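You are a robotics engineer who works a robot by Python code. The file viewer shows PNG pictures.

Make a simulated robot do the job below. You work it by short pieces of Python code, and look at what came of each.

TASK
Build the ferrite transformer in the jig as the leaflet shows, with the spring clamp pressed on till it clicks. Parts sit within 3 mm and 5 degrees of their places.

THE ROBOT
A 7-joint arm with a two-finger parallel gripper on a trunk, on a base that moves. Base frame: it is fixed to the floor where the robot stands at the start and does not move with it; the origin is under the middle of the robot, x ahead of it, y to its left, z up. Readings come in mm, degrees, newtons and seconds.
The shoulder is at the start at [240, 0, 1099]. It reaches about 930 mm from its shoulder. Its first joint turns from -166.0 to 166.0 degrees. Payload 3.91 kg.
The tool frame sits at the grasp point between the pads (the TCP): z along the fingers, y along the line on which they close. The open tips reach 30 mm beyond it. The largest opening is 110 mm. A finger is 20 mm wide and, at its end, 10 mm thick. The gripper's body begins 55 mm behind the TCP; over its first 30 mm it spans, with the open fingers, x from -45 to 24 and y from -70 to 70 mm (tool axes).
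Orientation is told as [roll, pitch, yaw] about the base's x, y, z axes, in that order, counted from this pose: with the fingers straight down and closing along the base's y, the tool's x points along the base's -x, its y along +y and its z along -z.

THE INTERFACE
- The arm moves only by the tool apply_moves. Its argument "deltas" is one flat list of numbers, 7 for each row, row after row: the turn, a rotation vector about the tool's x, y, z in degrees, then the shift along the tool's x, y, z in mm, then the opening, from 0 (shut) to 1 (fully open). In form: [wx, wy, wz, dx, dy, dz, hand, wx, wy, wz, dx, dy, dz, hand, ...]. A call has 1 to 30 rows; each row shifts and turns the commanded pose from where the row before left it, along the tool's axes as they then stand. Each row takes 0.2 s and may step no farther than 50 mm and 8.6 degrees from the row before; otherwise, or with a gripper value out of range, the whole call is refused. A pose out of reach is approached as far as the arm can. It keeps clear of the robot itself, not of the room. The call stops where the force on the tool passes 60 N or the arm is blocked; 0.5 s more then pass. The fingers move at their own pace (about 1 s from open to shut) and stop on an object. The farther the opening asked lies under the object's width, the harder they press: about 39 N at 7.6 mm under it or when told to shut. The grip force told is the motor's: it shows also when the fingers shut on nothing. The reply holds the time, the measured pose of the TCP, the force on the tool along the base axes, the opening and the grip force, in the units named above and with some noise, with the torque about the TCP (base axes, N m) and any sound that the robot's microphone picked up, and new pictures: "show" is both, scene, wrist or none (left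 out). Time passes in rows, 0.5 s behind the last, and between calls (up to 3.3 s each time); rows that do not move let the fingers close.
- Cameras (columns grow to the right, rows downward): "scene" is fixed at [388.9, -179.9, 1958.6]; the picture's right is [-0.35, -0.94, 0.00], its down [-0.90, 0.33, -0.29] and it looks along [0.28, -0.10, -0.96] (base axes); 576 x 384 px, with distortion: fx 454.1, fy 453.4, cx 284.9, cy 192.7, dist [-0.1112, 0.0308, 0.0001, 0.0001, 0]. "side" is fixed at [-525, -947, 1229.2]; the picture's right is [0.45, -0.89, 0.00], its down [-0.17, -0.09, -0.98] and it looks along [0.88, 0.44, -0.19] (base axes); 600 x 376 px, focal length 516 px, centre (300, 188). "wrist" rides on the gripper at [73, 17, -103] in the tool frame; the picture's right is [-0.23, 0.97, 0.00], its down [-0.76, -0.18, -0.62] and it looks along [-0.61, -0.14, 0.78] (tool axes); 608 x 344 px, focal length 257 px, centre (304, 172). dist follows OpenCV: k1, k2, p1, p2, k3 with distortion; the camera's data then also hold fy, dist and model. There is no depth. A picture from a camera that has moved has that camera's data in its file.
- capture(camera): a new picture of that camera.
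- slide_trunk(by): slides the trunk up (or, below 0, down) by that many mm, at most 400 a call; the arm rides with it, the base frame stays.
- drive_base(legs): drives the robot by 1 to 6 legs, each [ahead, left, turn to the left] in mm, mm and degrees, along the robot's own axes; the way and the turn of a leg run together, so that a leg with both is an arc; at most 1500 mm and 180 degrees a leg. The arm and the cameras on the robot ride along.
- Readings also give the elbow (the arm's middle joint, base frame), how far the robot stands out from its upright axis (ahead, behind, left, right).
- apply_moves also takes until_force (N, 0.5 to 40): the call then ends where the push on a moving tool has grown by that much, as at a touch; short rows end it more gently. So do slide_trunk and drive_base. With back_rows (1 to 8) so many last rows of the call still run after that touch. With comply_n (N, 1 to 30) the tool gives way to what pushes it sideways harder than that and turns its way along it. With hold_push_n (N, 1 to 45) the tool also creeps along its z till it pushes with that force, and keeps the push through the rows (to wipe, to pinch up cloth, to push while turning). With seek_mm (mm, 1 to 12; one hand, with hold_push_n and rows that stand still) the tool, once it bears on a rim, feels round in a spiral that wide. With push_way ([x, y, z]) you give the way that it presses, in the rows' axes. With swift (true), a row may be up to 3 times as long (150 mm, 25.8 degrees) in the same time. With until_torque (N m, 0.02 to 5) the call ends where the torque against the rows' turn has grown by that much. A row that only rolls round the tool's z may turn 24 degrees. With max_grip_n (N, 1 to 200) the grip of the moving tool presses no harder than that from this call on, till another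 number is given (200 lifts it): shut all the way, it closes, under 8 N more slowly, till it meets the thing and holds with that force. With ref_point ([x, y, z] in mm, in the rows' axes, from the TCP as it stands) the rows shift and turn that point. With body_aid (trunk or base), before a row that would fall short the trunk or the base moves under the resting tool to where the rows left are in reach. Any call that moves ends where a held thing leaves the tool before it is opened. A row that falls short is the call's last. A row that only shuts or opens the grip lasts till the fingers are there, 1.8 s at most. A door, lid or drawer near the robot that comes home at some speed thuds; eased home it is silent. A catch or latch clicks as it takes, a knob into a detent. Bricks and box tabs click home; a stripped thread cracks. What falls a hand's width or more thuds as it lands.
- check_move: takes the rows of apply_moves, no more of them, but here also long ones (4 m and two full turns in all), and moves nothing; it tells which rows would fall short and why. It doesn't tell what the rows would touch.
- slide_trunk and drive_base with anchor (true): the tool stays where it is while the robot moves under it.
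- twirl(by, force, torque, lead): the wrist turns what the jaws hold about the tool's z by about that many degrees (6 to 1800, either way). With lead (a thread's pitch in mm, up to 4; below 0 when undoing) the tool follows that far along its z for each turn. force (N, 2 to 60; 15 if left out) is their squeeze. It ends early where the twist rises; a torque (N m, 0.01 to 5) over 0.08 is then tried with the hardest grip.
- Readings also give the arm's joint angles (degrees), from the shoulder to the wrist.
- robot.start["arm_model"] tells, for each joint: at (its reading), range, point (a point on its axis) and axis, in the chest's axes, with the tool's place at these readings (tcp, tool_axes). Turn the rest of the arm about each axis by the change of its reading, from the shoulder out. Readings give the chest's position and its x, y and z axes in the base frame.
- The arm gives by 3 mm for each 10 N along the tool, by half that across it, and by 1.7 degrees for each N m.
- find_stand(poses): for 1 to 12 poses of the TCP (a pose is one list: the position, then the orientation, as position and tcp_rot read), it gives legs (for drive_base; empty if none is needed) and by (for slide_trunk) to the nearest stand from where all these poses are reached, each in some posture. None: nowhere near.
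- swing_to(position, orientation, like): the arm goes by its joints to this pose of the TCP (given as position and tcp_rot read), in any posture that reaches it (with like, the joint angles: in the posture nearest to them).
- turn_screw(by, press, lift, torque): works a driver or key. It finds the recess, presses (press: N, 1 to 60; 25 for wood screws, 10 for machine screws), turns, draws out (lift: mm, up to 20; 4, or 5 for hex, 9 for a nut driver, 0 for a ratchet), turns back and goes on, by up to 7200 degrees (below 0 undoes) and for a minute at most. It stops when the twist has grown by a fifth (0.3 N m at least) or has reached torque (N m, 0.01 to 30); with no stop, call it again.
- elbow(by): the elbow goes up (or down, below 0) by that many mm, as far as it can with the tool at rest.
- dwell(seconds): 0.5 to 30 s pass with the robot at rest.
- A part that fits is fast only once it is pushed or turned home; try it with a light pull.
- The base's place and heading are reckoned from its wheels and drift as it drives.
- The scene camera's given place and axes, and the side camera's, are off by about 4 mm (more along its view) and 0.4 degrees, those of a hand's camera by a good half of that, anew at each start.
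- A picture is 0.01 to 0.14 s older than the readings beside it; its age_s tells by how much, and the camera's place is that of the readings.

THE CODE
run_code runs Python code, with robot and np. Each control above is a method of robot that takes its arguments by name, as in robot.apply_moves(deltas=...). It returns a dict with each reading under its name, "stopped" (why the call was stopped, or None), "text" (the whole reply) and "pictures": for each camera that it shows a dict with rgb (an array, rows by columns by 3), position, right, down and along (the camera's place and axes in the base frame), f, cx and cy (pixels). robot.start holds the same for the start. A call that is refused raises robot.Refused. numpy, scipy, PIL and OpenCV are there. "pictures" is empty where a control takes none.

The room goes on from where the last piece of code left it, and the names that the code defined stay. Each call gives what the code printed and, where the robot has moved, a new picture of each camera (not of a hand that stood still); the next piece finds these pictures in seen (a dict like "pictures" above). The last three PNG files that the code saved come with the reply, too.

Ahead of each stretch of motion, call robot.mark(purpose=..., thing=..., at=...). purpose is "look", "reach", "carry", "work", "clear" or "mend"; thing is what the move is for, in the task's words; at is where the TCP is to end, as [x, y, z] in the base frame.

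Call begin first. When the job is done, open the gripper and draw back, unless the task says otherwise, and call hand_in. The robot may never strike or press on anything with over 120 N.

Request:
begin()

```text
The code runs in /workdir/runs/start0.
time_s: 0.0
position: [472.8, 199.5, 1049.7]
tcp_rot: [-0.1, 0.1, 0.0]
wrist_force: [0.1, 0.5, -0.7]
torque: [0.0, 0.01, -0.01]
gripper_width: 109.9
finger_force: 0.0
joint angles: [-108.4, 96.4, 63.3, 134.6, -113.9, -103.9, -30.7]
elbow: [157.4, 348.0, 1156.6]
trunk travel left (down, up): [-614.0, 68.0]
robot x, y, heading: [-0.1, -0.7, -0.2]
stands out: [521.0, 340.0, 421.0, 340.0]
chest position: [138.9, 0.1, 1099.6]
chest axes: [[1.0, 0.0, 0.0], [0.0, 1.0, 0.0], [0.0, 0.0, 1.0]]
at 0 s; pictures: scene, wrist, side
```

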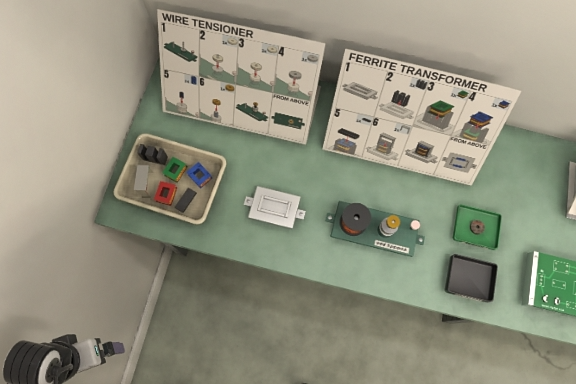

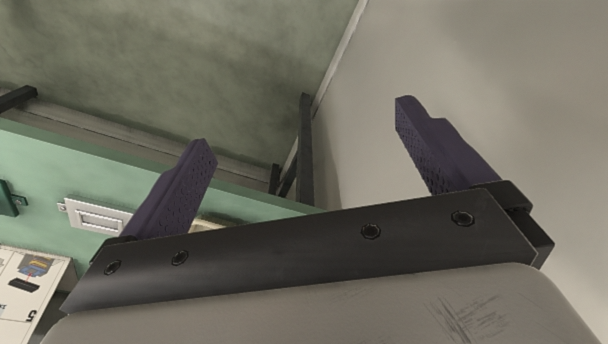

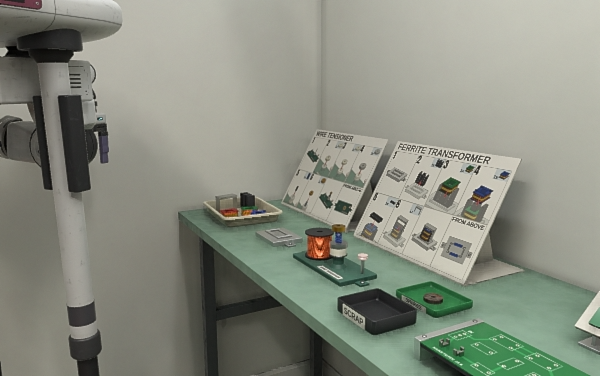

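```python
from PIL import Image
import cv2, os
print(os.getcwd(), os.listdir('.'))
S=robot.start
print(S.keys())
for k,v in S['pictures'].items():
    print(k,{a:(b if a!='rgb' else b.shape) for a,b in v.items()})
print(S['arm_model'])
def crop(rgb,box,s,name):
    im=Image.fromarray(rgb).crop(box); im=im.resize((im.width*s,im.height*s),Image.BICUBIC); im.save(name)
crop(S['pictures']['scene']['rgb'],(315,40,525,195),6,'a.png')
crop(S['pictures']['side']['rgb'],(345,130,530,290),6,'b.png')
crop(S['pictures']['scene']['rgb'],(105,120,320,240),6,'c.png')
```

```text
/workdir/runs/start0 ['now.json', '.link', '.new', '.mark', '.shown', 'printed.txt', 'pics']
dict_keys(['stopped', 'text', 'time_s', 'position', 'tcp_rot', 'wrist_force', 'torque', 'gripper_width', 'finger_force', 'joint angles', 'elbow', 'trunk travel left (down, up)', 'robot x, y, heading', 'stands out', 'chest position', 'chest axes', 'pictures', 'arm_model'])
scene {'position': array([ 388.9, -179.9, 1958.6]), 'right': array([-0.3488, -0.9372,  0.    ]), 'down': array([-0.8958,  0.3334, -0.2941]), 'along': array([ 0.2756, -0.1026, -0.9558]), 'f': 454.1, 'cx': 284.9, 'cy': 192.7, 'fy': 453.4, 'dist': array([-1.112e-01,  3.080e-02,  1.000e-04,  1.000e-04,  0.000e+00]), 'model': 'radial', 'age_s': 0.068, 'rgb': (384, 576, 3)}
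wrist {'position': array([ 399.3,  215.5, 1153.8]), 'right': array([ 0.2253,  0.9743, -0.0017]), 'down': array([ 0.7621, -0.1752,  0.6233]), 'along': array([ 0.6069, -0.1417, -0.782 ]), 'f': 257.0, 'cx': 304.0, 'cy': 172.0, 'age_s': 0.035, 'rgb': (344, 608, 3)}
side {'position': array([-525. , -947. , 1229.2]), 'right': array([ 0.4505, -0.8928,  0.    ]), 'down': array([-0.1735, -0.0875, -0.9809]), 'along': array([ 0.8758,  0.4419, -0.1943]), 'f': 516.5, 'cx': 300.0, 'cy': 188.0, 'age_s': 0.084, 'rgb': (376, 600, 3)}
{'at': [-108.39, 96.43, 63.29, 134.56, -113.89, -103.86, -30.66], 'range': [[-164.0, 164.0], [-66.0, 124.0], [-147.0, 147.0], [2.0, 147.0], [-164.0, 164.0], [-115.0, 115.0], [-172.0, 172.0]], 'point': [[100.0, 0.0, 100.0], [100.0, 0.0, 0.0], [66.1, 101.8, 12.1], [17.6, 347.7, 56.0], [127.3, 320.2, 97.5], [331.8, 199.1, 156.2], [331.8, 199.1, 86.2]], 'axis': [[0.0, 0.0, -1.0], [0.9489, 0.3155, 0.0], [-0.3135, 0.943, 0.1119], [0.3949, 0.2367, -0.8877], [0.8353, -0.4949, 0.2397], [-0.5097, -0.8603, 0.0], [0.0001, -0.0001, -1.0]], 'slides': [False, False, False, False, False, False, False], 'tcp': [331.8, 199.1, -48.8], 'tool_axes': [[-1.0, -0.0003, -0.0001], [-0.0003, 1.0, -0.0001], [0.0001, -0.0001, -1.0]]}
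at 0 s; pictures: a.png, b.png, c.png
```

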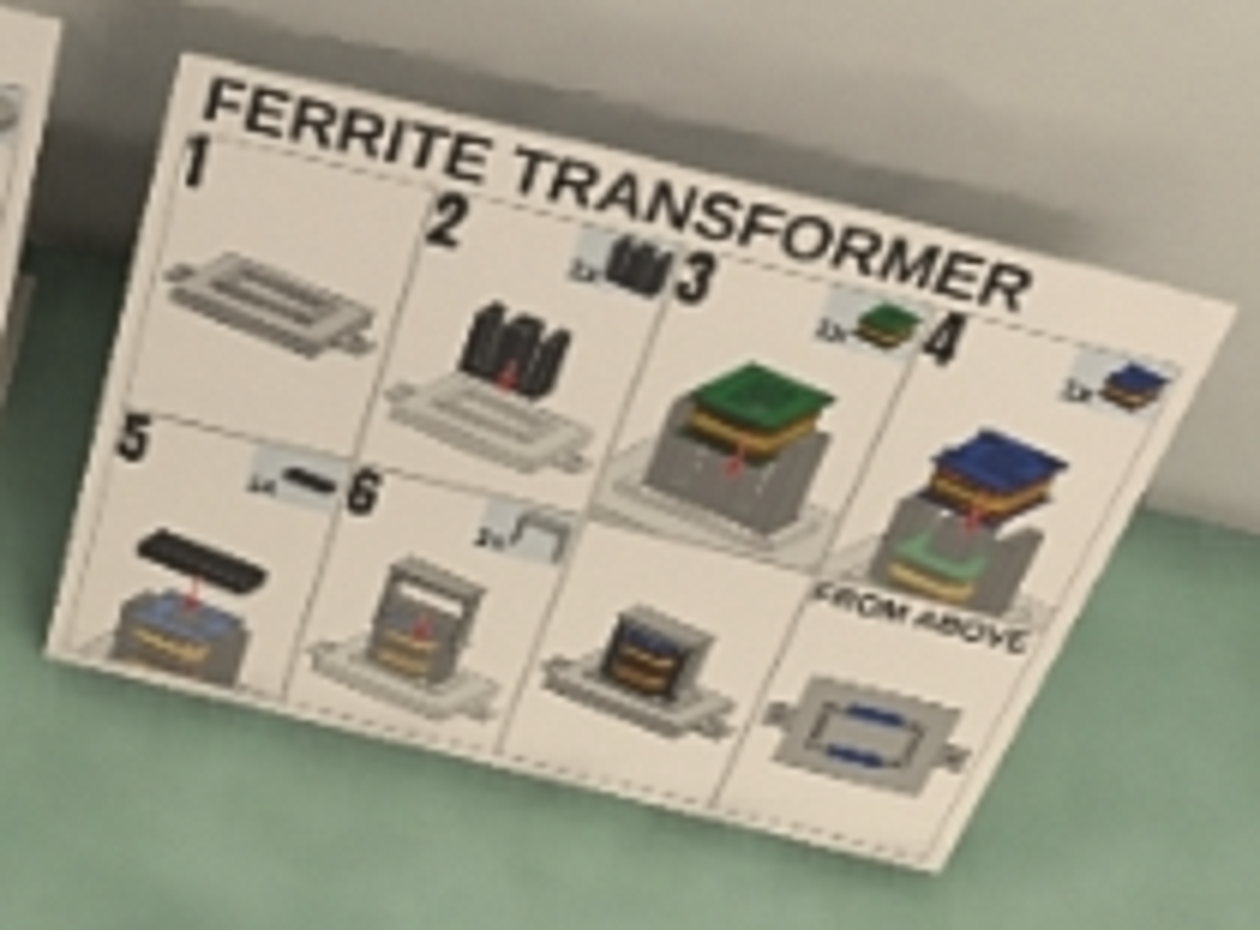

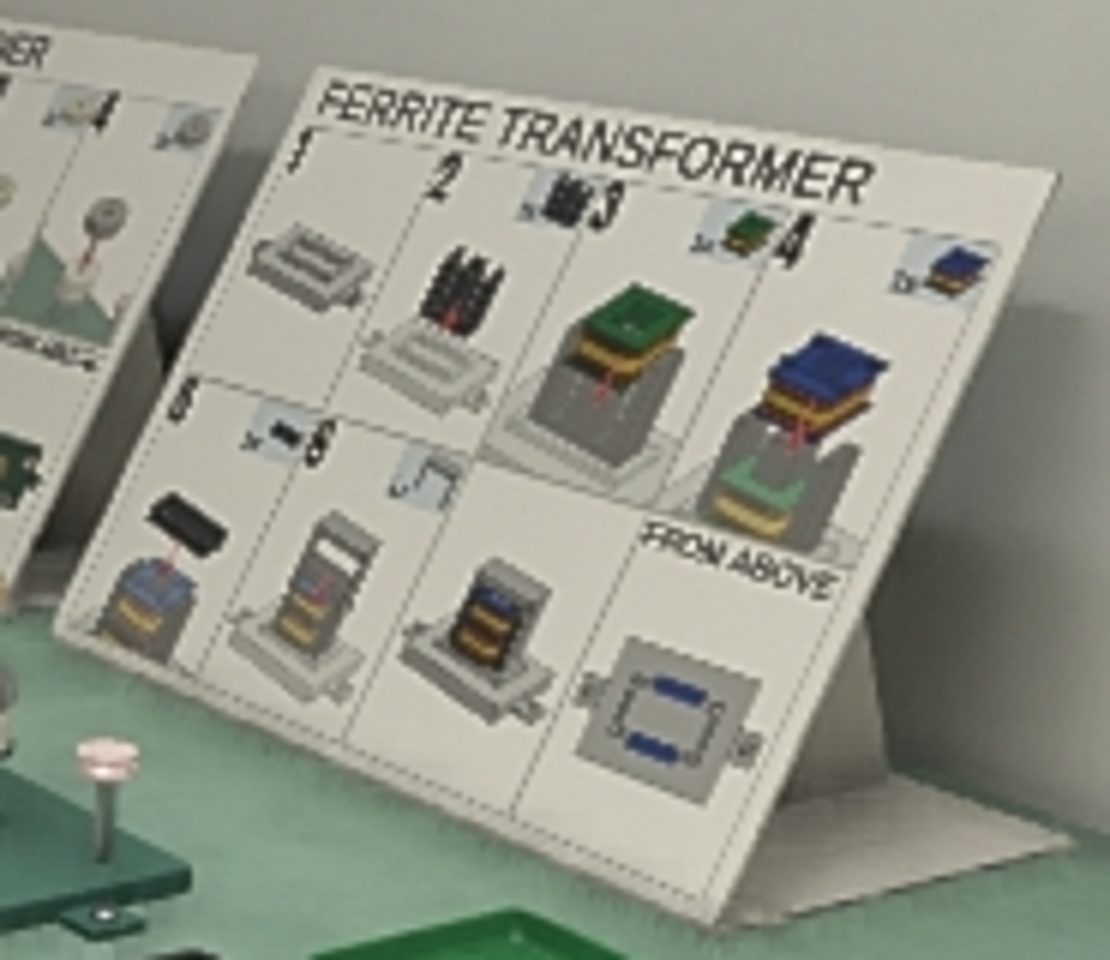

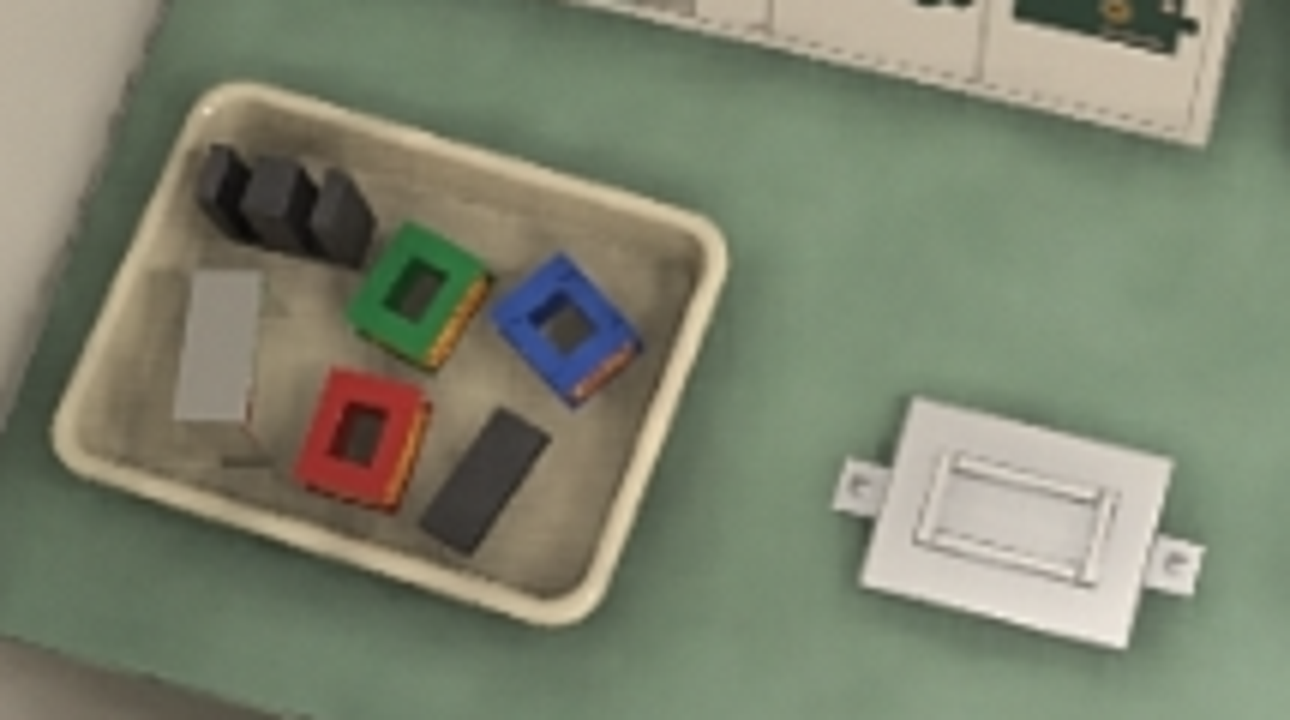

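```python
def avg(cam,n=8):
    L=[robot.capture(camera=cam)['pictures'][cam] for i in range(n)]
    p=dict(L[-1]); p['rgb']=np.clip(np.mean([l['rgb'].astype(float) for l in L],0)+.5,0,255).astype(np.uint8)
    for k in ['position','right','down','along']: p[k]=np.mean([l[k] for l in L],0)
    return p
sc0=avg('scene'); sd0=avg('side'); wr0=avg('wrist')
from PIL import ImageDraw
def crop(rgb,box,s,name,grid=10,gain=1.0,gamma=1.0,pts=None,lines=None):
    a=(np.clip((rgb/255.)*gain,0,1)**gamma*255).astype(np.uint8)
    im=Image.fromarray(a).crop(box); im=im.resize((im.width*s,im.height*s),Image.BICUBIC)
    d=ImageDraw.Draw(im)
    T=lambda u,v:((u-box[0]+.5)*s-.5,(v-box[1]+.5)*s-.5)
    if grid:
        for u in range((box[0]//grid+1)*grid,box[2],grid):
            x=T(u,0)[0]; d.line([(x,0),(x,8)],fill='yellow'); d.text((x+2,8),str(u),fill='yellow')
        for v in range((box[1]//grid+1)*grid,box[3],grid):
            y=T(0,v)[1]; d.line([(0,y),(8,y)],fill='yellow'); d.text((10,y-5),str(v),fill='yellow')
    if pts is not None:
        for p in pts:
            x,y=T(*p); d.ellipse([x-2,y-2,x+2,y+2],outline='magenta')
    if lines is not None:
        for l in lines: d.line([T(*p) for p in l],fill='magenta')
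    im.save(name)
crop(sc0['rgb'],(110,128,230,228),10,'a.png',gamma=0.7)
crop(sd0['rgb'],(195,180,315,255),11,'b.png',gamma=0.7)
crop(wr0['rgb'],(0,160,240,344),5,'c.png',gamma=0.8)
print(robot.capture(camera='scene')['text'])
```

```text
taken
at 0 s; pictures: a.png, b.png, c.png
```

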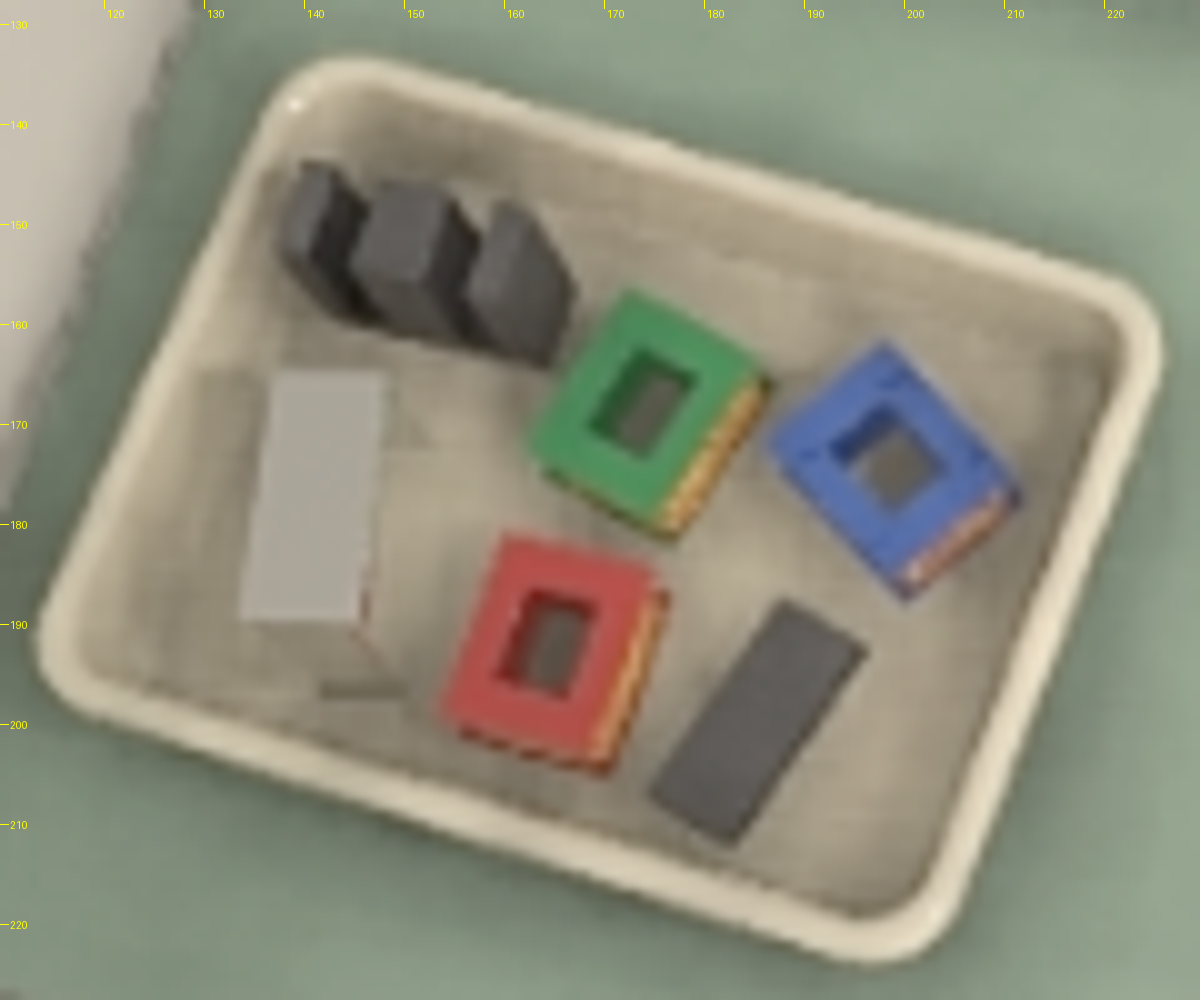

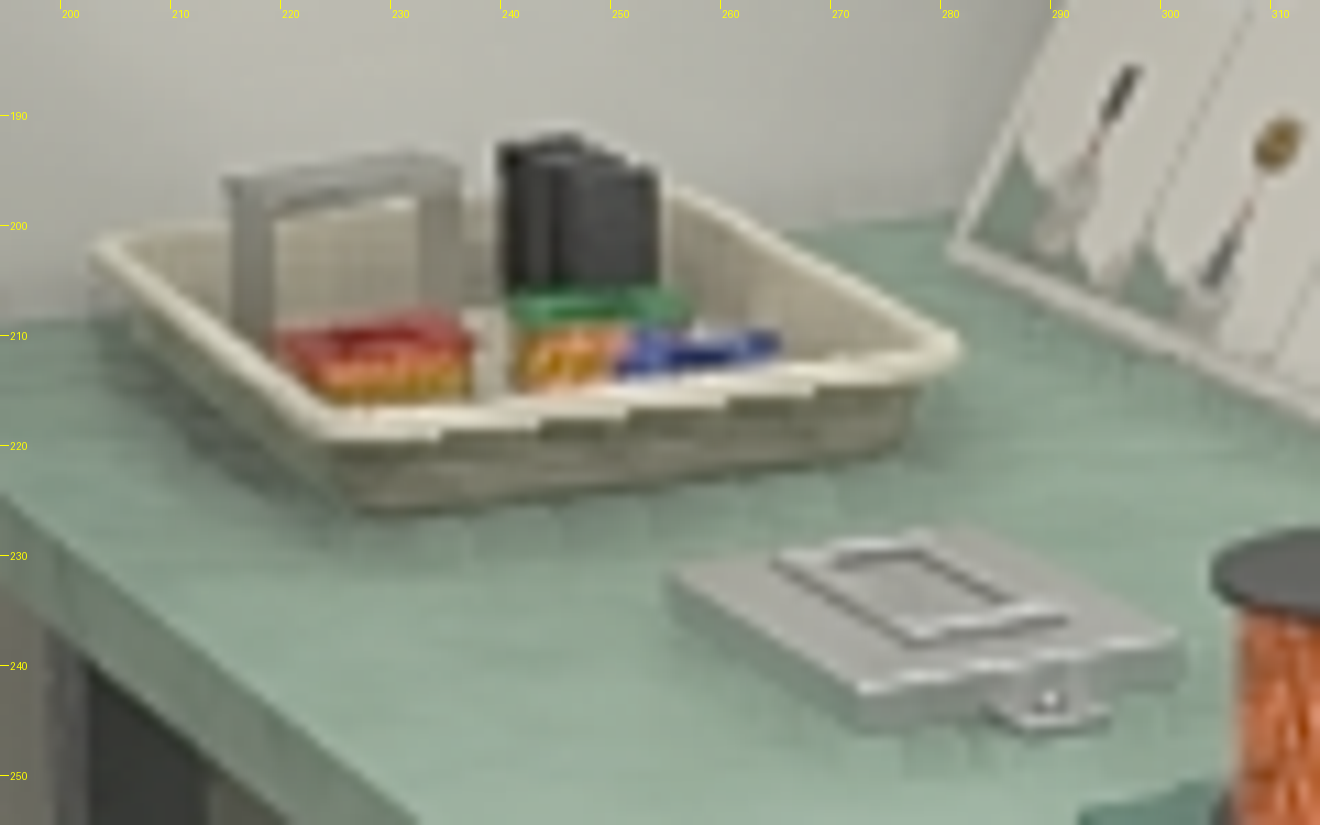

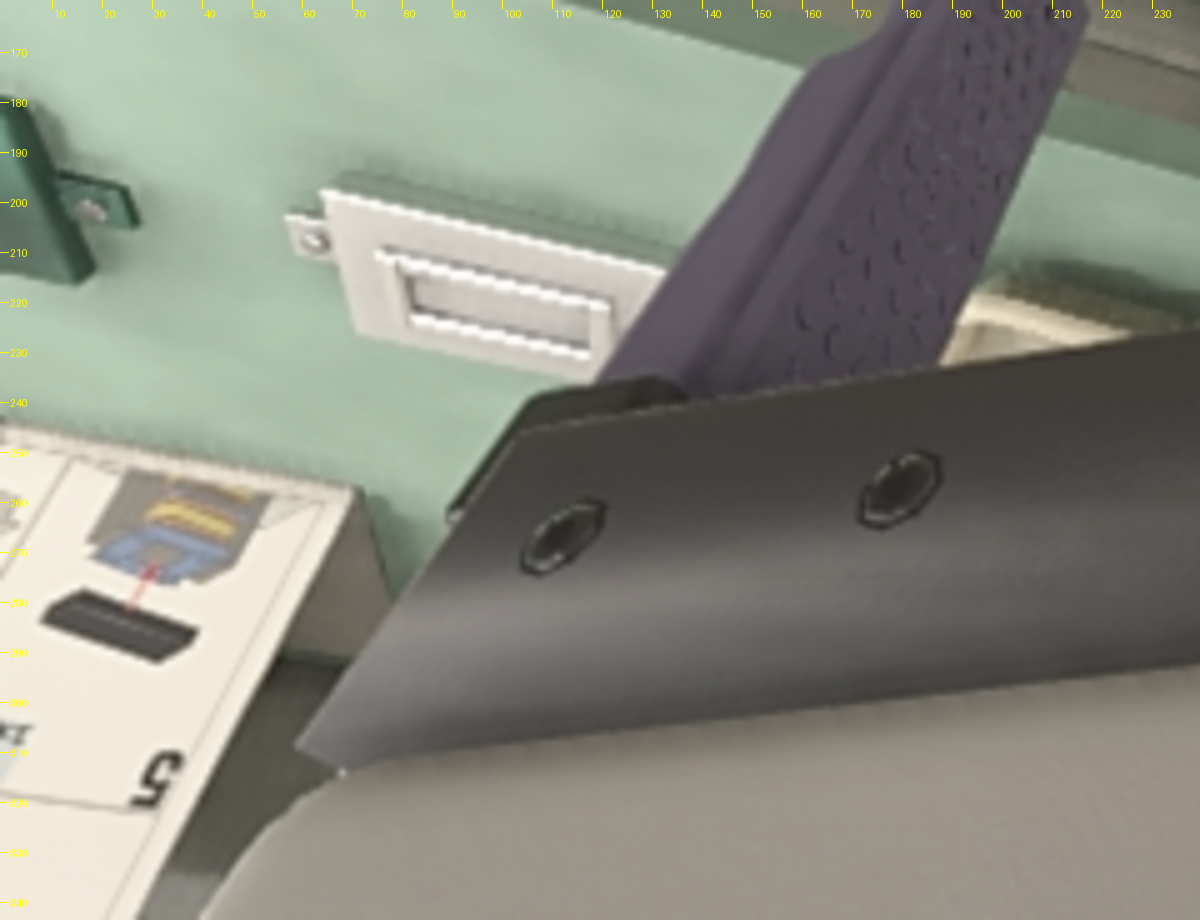

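```python
from scipy.spatial.transform import Rotation as Rot
from scipy.optimize import least_squares
np.set_printoptions(precision=2,suppress=True,linewidth=150)
def camR(p):
    M=np.array([p['right'],p['down'],p['along']],float); U,_,V=np.linalg.svd(M); return U@V
def Kd(p):
    return np.array([[p['f'],0,p['cx']],[0,p.get('fy',p['f']),p['cy']],[0,0,1.]]), np.array(p.get('dist',np.zeros(5)),float)
OFF=0.5  # pixel index -> continuous coordinate
def proj(p,X):
    X=np.atleast_2d(np.array(X,float)); Xc=(X-p['position'])@camR(p).T
    K,d=Kd(p); x=Xc[:,0]/Xc[:,2]; y=Xc[:,1]/Xc[:,2]; r=x*x+y*y
    s=1+d[0]*r+d[1]*r*r
    xd=x*s+2*d[2]*x*y+d[3]*(r+2*x*x); yd=y*s+d[2]*(r+2*y*y)+2*d[3]*x*y
    return np.c_[K[0,0]*xd+K[0,2]-OFF,K[1,1]*yd+K[1,2]-OFF]
def ray(p,uv):
    K,d=Kd(p); q=cv2.undistortPoints(np.array([[uv]],float)+OFF,K,d)[0,0]
    r=np.array([q[0],q[1],1])@camR(p); return r/np.linalg.norm(r)
def onz(p,uv,z):
    r=ray(p,uv); return p['position']+r*(z-p['position'][2])/r[2]
def tri(obs):
    A=np.zeros((3,3)); b=np.zeros(3)
    for p,uv in obs:
        r=ray(p,uv); M=np.eye(3)-np.outer(r,r); A+=M; b+=M@p['position']
    X=np.linalg.solve(A,b)
    return X,[np.round(proj(p,X)[0]-uv,1) for p,uv in obs]
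def cp(box,s,x,y): return (box[0]+(x+.5)/s-.5, box[1]+(y+.5)/s-.5)
A=lambda x,y:cp((110,128),10,x,y); B=lambda x,y:cp((195,180),11,x,y); C=lambda x,y:cp((0,160),5,x,y); D=lambda x,y:cp((105,120),6,x,y)
print('jig near right',tri([(sc0,D(1126,648)),(sd0,B(862,688)),(wr0,C(322,190))]))
print('jig far right',tri([(sc0,D(1172,460)),(sd0,B(1182,634)),(wr0,C(357,332))]))
print('jig near left',tri([(sc0,D(860,583)),(sd0,B(668,573))]))
print('jig far left',tri([(sc0,D(914,396)),(sd0,B(970,528))]))
print('clamp',tri([(sc0,A(240,620)),(sd0,B(222,178))]),tri([(sc0,A(386,372)),(sd0,B(460,162))]))
print('E',tri([(sc0,A(305,160)),(sd0,B(572,134))]),tri([(sc0,A(525,203)),(sd0,B(658,168))]))
crop(sc0['rgb'],(238,178,312,234),16,'a.png',gamma=1.5)
crop(sc0['rgb'],(315,40,525,195),6,'b.png')
crop(sd0['rgb'],(345,130,530,290),6,'c.png')
```

```text
jig near right (array([ 622.49, -287.7 ,  817.61]), [array([-0.2, -0.3]), array([-0.3,  0.6]), array([-0.9,  0.6])])
jig far right (array([ 694.04, -337.35,  818.02]), [array([ 0.2, -0.4]), array([-0.7,  0.8]), array([-0.7,  1. ])])
jig near left (array([ 688.96, -191.56,  818.24]), [array([ 0.3, -0.4]), array([-0.4,  0.1])])
jig far left (array([ 760.79, -241.68,  818.64]), [array([ 0.3, -0.4]), array([-0.4,  0.1])])
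clamp (array([844.15,  59.93, 869.29]), [array([ 0.2, -0.3]), array([-0.3,  0. ])]) (array([895.37,   7.28, 869.67]), [array([-0.,  0.]), array([ 0., -0.])])
E (array([963.95,  12.04, 865.11]), [array([ 0.2, -0.3]), array([-0.3,  0.1])]) (array([931.01, -40.05, 865.32]), [array([ 0.3, -0.4]), array([-0.3,  0.1])])
at 0 s; pictures: a.png, b.png, c.png
```

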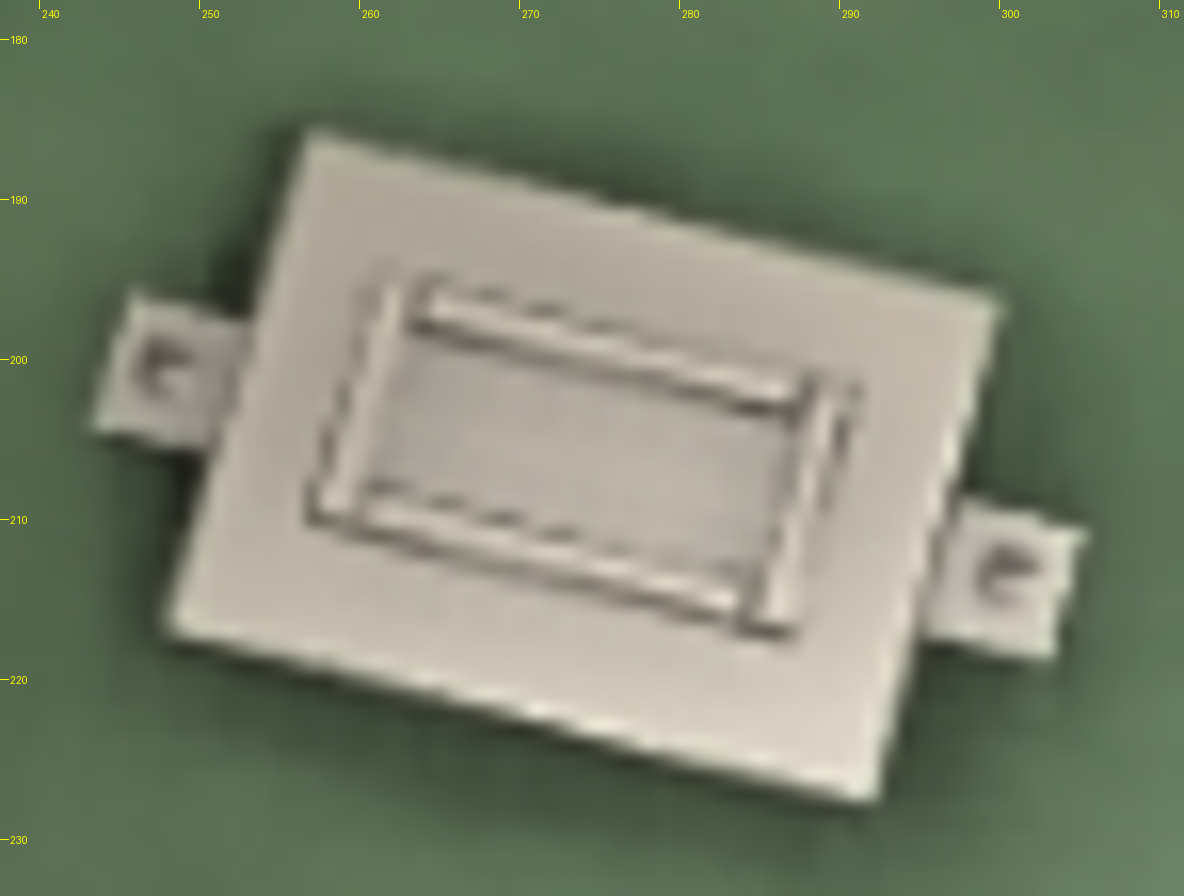

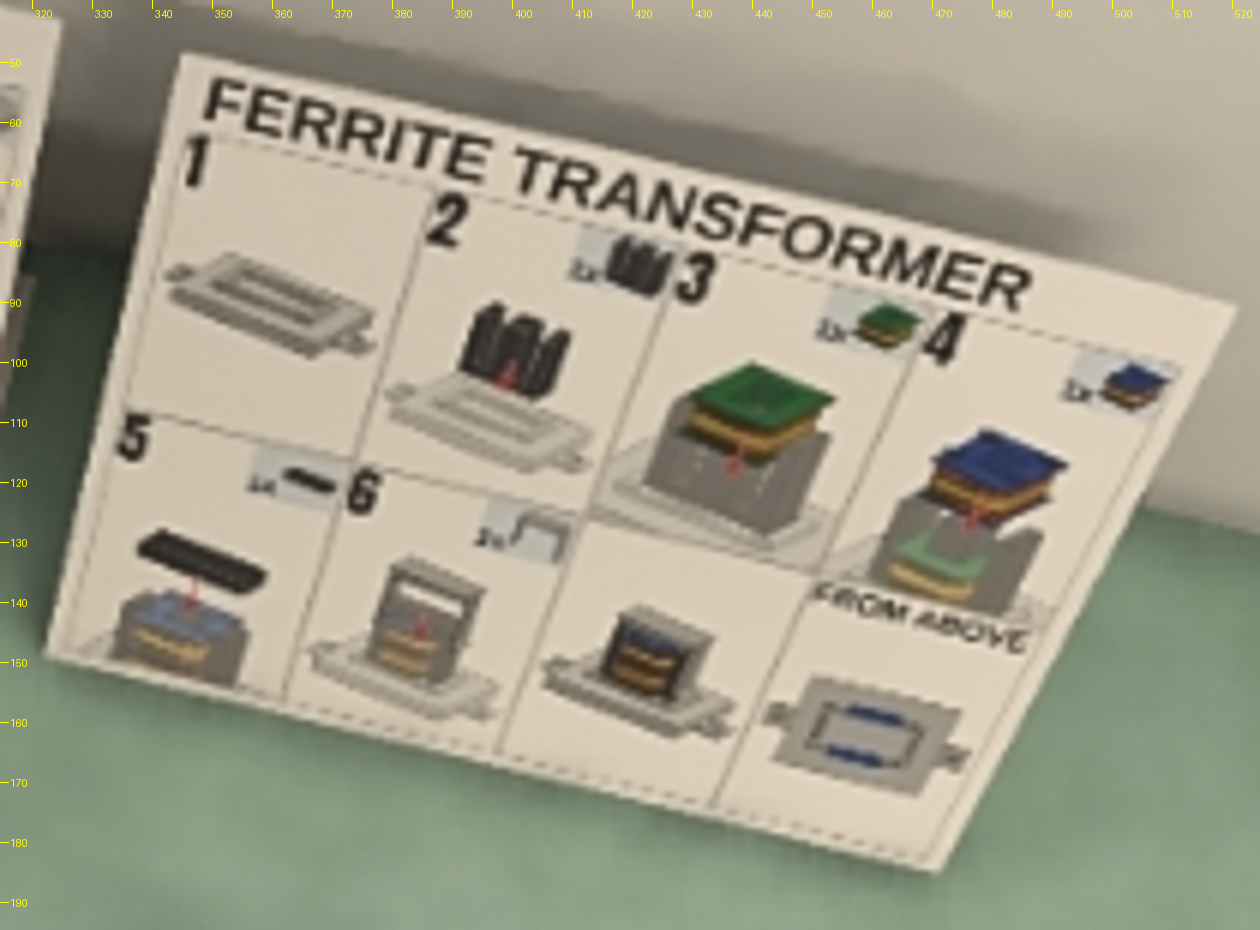

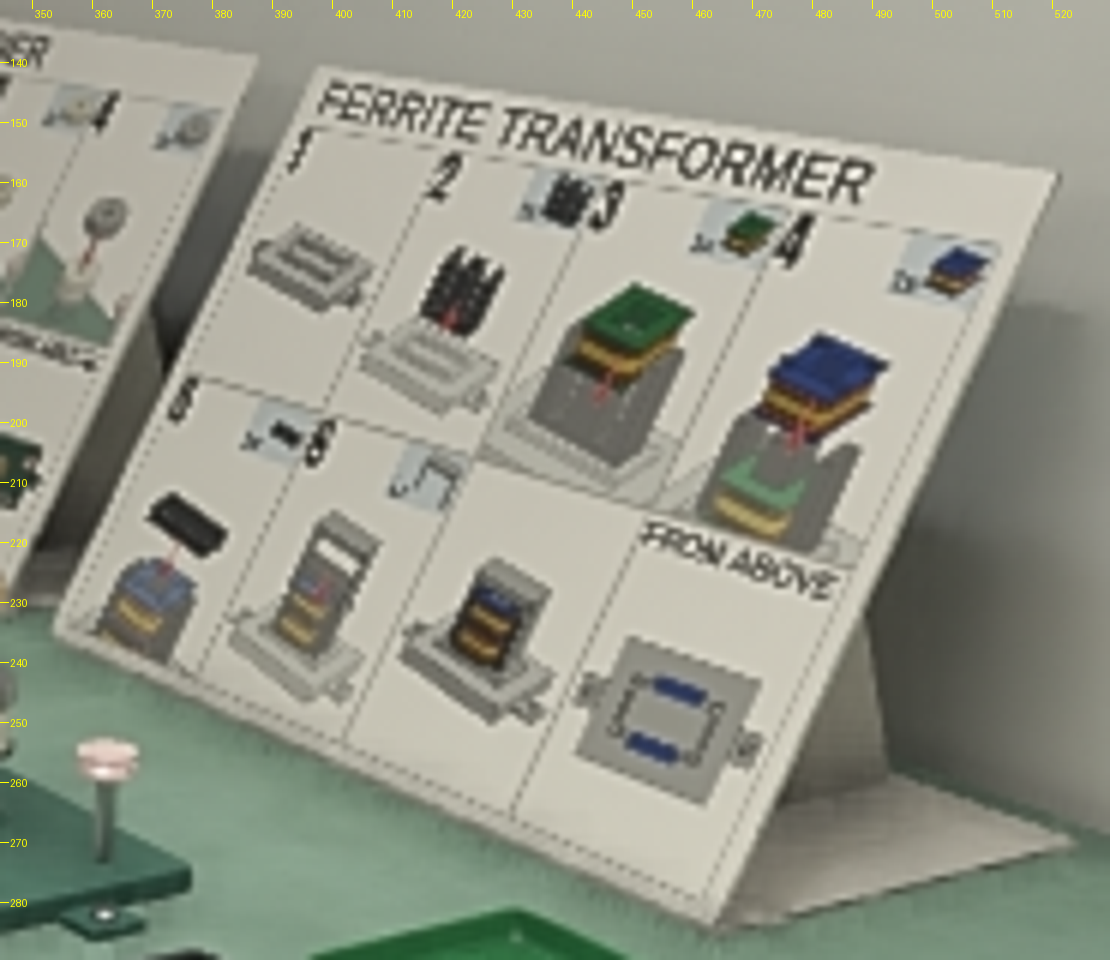

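```python
def rect(P):
    P=np.array(P); c=P.mean(0); e1=(P[1]-P[0]+P[2]-P[3])/2; e2=(P[2]-P[1]+P[3]-P[0])/2
    return c, np.linalg.norm(e1).round(1), np.degrees(np.arctan2(e1[1],e1[0])).round(1), np.linalg.norm(e2).round(1), np.degrees(np.arctan2(e2[1],e2[0])).round(1)
f=lambda L,z:rect([onz(sc0,A(*q),z) for q in L])
print('green',f([(632,285),(765,362),(655,530),(524,450)],828)); print(' hole',f([(645,347),(700,375),(640,462),(585,428)],828))
print('blue',f([(885,340),(1008,480),(890,582),(764,440)],826)); print(' hole',f([(888,403),(948,463),(890,515),(828,452)],826))
print('red',f([(503,530),(652,563),(588,745),(438,715)],826))
print('I',f([(785,595),(868,648),(728,848),(647,797)],813))
print('clamp',f([(273,370),(386,372),(355,622),(240,620)],869))
print('E',f([(305,158),(530,203),(495,290),(276,240)],865))
print('tray rim',tri([(sc0,A(910,945)),(sd0,B(325,425))]),tri([(sc0,A(1150,330)),(sd0,B(955,348))]),tri([(sc0,A(50,665)),(sd0,B(95,250))]))
print('tray',f([(300,40),(1180,300),(935,990),(15,690)],835))
L=lambda x,y:cp((315,40),6,x,y); M=lambda x,y:cp((345,130),6,x,y)
print('leaflet',tri([(sc0,L(182,54)),(sd0,M(318,66))]),tri([(sc0,L(1238,305)),(sd0,M(1060,172))]),tri([(sc0,L(45,655)),(sd0,M(52,632))]),tri([(sc0,L(938,872)),(sd0,M(712,925))]))
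print('leaflet2',tri([(sc0,L(60,22)),(sd0,M(258,57))]),tri([(sc0,(157,10)),(sd0,(316,128))]),tri([(sc0,(162,108)),(sd0,(281,201))]))
print('table corner',tri([(sc0,(95,223)),(sd0,(178,211))]), [onz(sc0,q,803) for q in [(95,223),(575,338),(155,70),(575,138)]])
print('spool',tri([(sc0,(356,216)),(sd0,(319,231))]))
print('wall foot',[onz(sc0,q,0) for q in [(135,383),(172,250)]])
def ortho(p,c,z,half,s,name,yaw=0,gamma=1,ret=False,step=20):
    n=int(2*half*s); g=(np.arange(n)+.5)/s-half
    a=np.radians(yaw); ex=np.array([np.cos(a),np.sin(a),0]); ey=np.array([-np.sin(a),np.cos(a),0])
    U,V=np.meshgrid(g,g); X=np.array([c[0],c[1],z])-V[...,None]*ex-U[...,None]*ey
    uv=proj(p,X.reshape(-1,3)).reshape(n,n,2).astype(np.float32)
    o=cv2.remap(p['rgb'],uv[...,0],uv[...,1],cv2.INTER_CUBIC)
    o=((o/255.)**gamma*255).astype(np.uint8)
    im=Image.fromarray(o); d=ImageDraw.Draw(im)
    for t in np.arange(-(half//step)*step,half,step):
        q=(t+half)*s; d.line([(q,0),(q,8)],fill='yellow'); d.text((q+2,8),'%d'%(-t+(c[1] if yaw==0 else 0)),fill='yellow'); d.line([(0,q),(8,q)],fill='yellow'); d.text((10,q-5),'%d'%(-t+(c[0] if yaw==0 else 0)),fill='yellow')
    d.line([(n/2-6,n/2),(n/2+6,n/2)],fill='magenta'); d.line([(n/2,n/2-6),(n/2,n/2+6)],fill='magenta')
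    if ret: return im
    im.save(name)
ortho(sc0,(800,-120),820,350,1.5,'a.png',step=50)
```

```text
green (array([880.62, -48.6 , 828.  ]), np.float64(43.6), np.float64(-141.4), np.float64(53.9), np.float64(130.8))
 hole (array([881.66, -48.5 , 828.  ]), np.float64(17.9), np.float64(-140.1), np.float64(27.9), np.float64(128.4))
blue (array([ 843.94, -105.13,  826.  ]), np.float64(53.4), np.float64(-158.6), np.float64(41.6), np.float64(112.7))
 hole (array([ 844.24, -105.76,  826.  ]), np.float64(24.5), np.float64(-155.5), np.float64(20.6), np.float64(113.1))
red (array([828.24,  -5.52, 826.  ]), np.float64(41.6), np.float64(-122.5), np.float64(52.3), np.float64(144.9))
I (array([791.13, -50.35, 813.  ]), np.float64(26.9), np.float64(-142.5), np.float64(64.7), np.float64(128.4))
clamp (array([869.73,  34.01, 869.  ]), np.float64(30.0), np.float64(-111.6), np.float64(67.9), np.float64(158.0))
E (array([936.8 ,  -6.64, 865.  ]), np.float64(62.3), np.float64(-123.3), np.float64(24.7), np.float64(144.8))
tray rim (array([710.86, -72.  , 839.17]), [array([-0.2,  0.4]), array([ 0.4, -0. ])]) (array([ 850.24, -185.47,  841.63]), [array([ 0.8, -1.1]), array([-1.2,  0.3])]) (array([861.94, 119.56, 837.49]), [array([-0.3,  0.4]), array([ 0.3, -0. ])])
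tray (array([857.5 , -31.78, 835.  ]), np.float64(259.0), np.float64(-128.1), np.float64(195.4), np.float64(142.7))
leaflet (array([ 921.96, -529.09, 1071.77]), [array([ 0.9, -1. ]), array([-1. ,  0.5])]) (array([ 686.49, -872.08, 1070.4 ]), [array([ 1.8, -1.3]), array([-1.9,  1.3])]) (array([ 801.7 , -445.27,  811.76]), [array([ 0.7, -0.8]), array([-1. ,  0.3])]) (array([ 564.23, -786.92,  810.89]), [array([ 0.9, -0.8]), array([-1.3,  0.6])])
leaflet2 (array([ 951.46, -490.4 , 1071.71]), [array([ 0.9, -1. ]), array([-0.9,  0.5])]) (array([1180.15, -150.67, 1075.76]), [array([ 0.7, -1. ]), array([-0.7,  0.3])]) (array([1071.91,  -65.78,  818.27]), [array([ 0.1, -0.1]), array([-0.1,  0. ])])
table corner (array([816.25, 195.31, 808.33]), [array([ 0.3, -0.4]), array([-0.4,  0. ])]) [array([817.4 , 198.05, 803.  ]), array([  99.47, -861.73,  803.  ]), array([1210.69,  -77.29,  803.  ]), array([  582.64, -1151.  ,   803.  ])]
spool (array([ 582.12, -440.27,  879.49]), [array([ 0.3, -0.4]), array([-0.5,  0.2])])
wall foot [array([398.09, 471.56,   0.  ]), array([876.81, 163.64,   0.  ])]
at 0 s; pictures: a.png
```

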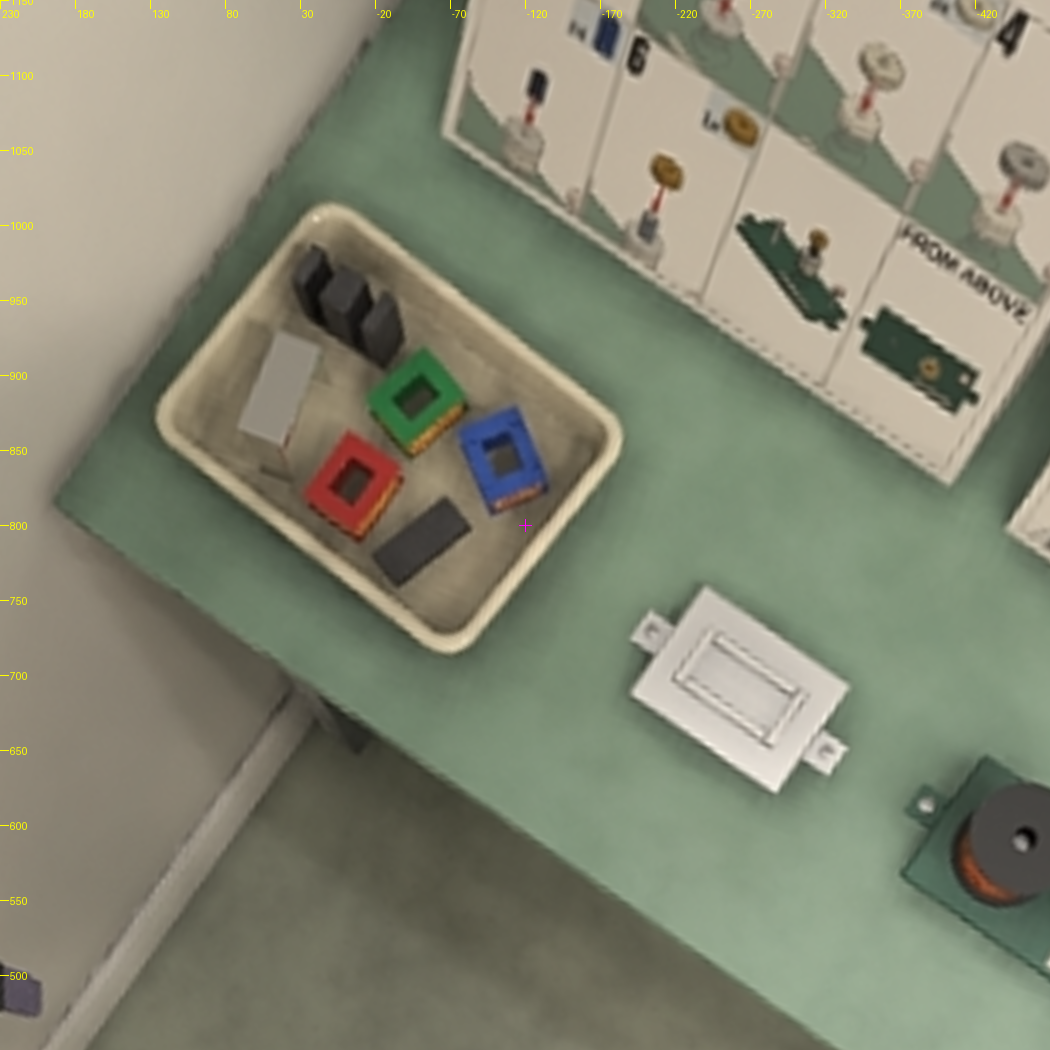

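```python
R0=np.diag([-1.,1,-1])
def Rof(rpy): return Rot.from_euler('xyz',rpy,degrees=True).as_matrix()@R0
r=robot.capture(camera='wrist'); print(r.keys())
for i in range(4):
    p=robot.capture(camera='wrist')['pictures']['wrist']; print(p['position'],p['along']*1000,p['right']*1000)
P0=np.array(S['position']); Rs=Rof(S['tcp_rot'])
print('cam in tool',Rs.T@(wr0['position']-P0), (camR(wr0)@Rs)*100)
lines=[]
for sg in (-1,1):
    F=np.array([[10,55*sg,-30],[10,55*sg,30],[-10,55*sg,30],[-10,55*sg,-30]]); lines.append(proj(wr0,P0+F@Rs.T))
    F=np.array([[10,55*sg,30],[10,65*sg,30],[10,65*sg,0]]); lines.append(proj(wr0,P0+F@Rs.T))
crop(wr0['rgb'],(100,120,240,250),8,'a.png',gamma=0.6,lines=lines)
crop(wr0['rgb'],(380,80,520,210),8,'b.png',gamma=0.6,lines=lines)
crop(sd0['rgb'],(0,30,140,190),7,'c.png',gamma=0.7)
print(robot.find_stand(poses=[[937,-7,960,0,0,56],[937,-7,870,0,0,56],[691,-265,870,0,0,56],[881,-49,840,0,0,40],[844,-105,840,0,0,111],[791,-50,840,0,0,-52],[870,34,880,0,0,-22]]))
```

```text
dict_keys(['stopped', 'text', 'taken', 'pictures'])
[ 399.3  215.5 1153.8] [ 606.9 -141.7 -782. ] [225.3 974.3  -1.7]
[ 399.3  215.5 1153.8] [ 606.9 -141.7 -782. ] [225.3 974.3  -1.7]
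[ 399.3  215.5 1153.8] [ 606.9 -141.7 -782. ] [225.3 974.3  -1.7]
[ 399.3  215.5 1153.8] [ 606.9 -141.7 -782. ] [225.3 974.3  -1.7]
cam in tool [  73.68   15.82 -104.  ] [[-22.53  97.43  -0.04]
 [-76.1  -17.63 -62.43]
 [-60.83 -14.04  78.12]]
{'stopped': None, 'text': 'legs: [[150.0, 0.0, 0.0]]\nby: 0.0', 'legs': [[150.0, 0.0, 0.0]], 'by': 0.0, 'pictures': {}}
at 0 s; pictures: scene, wrist, side, a.png, b.png, c.png
```

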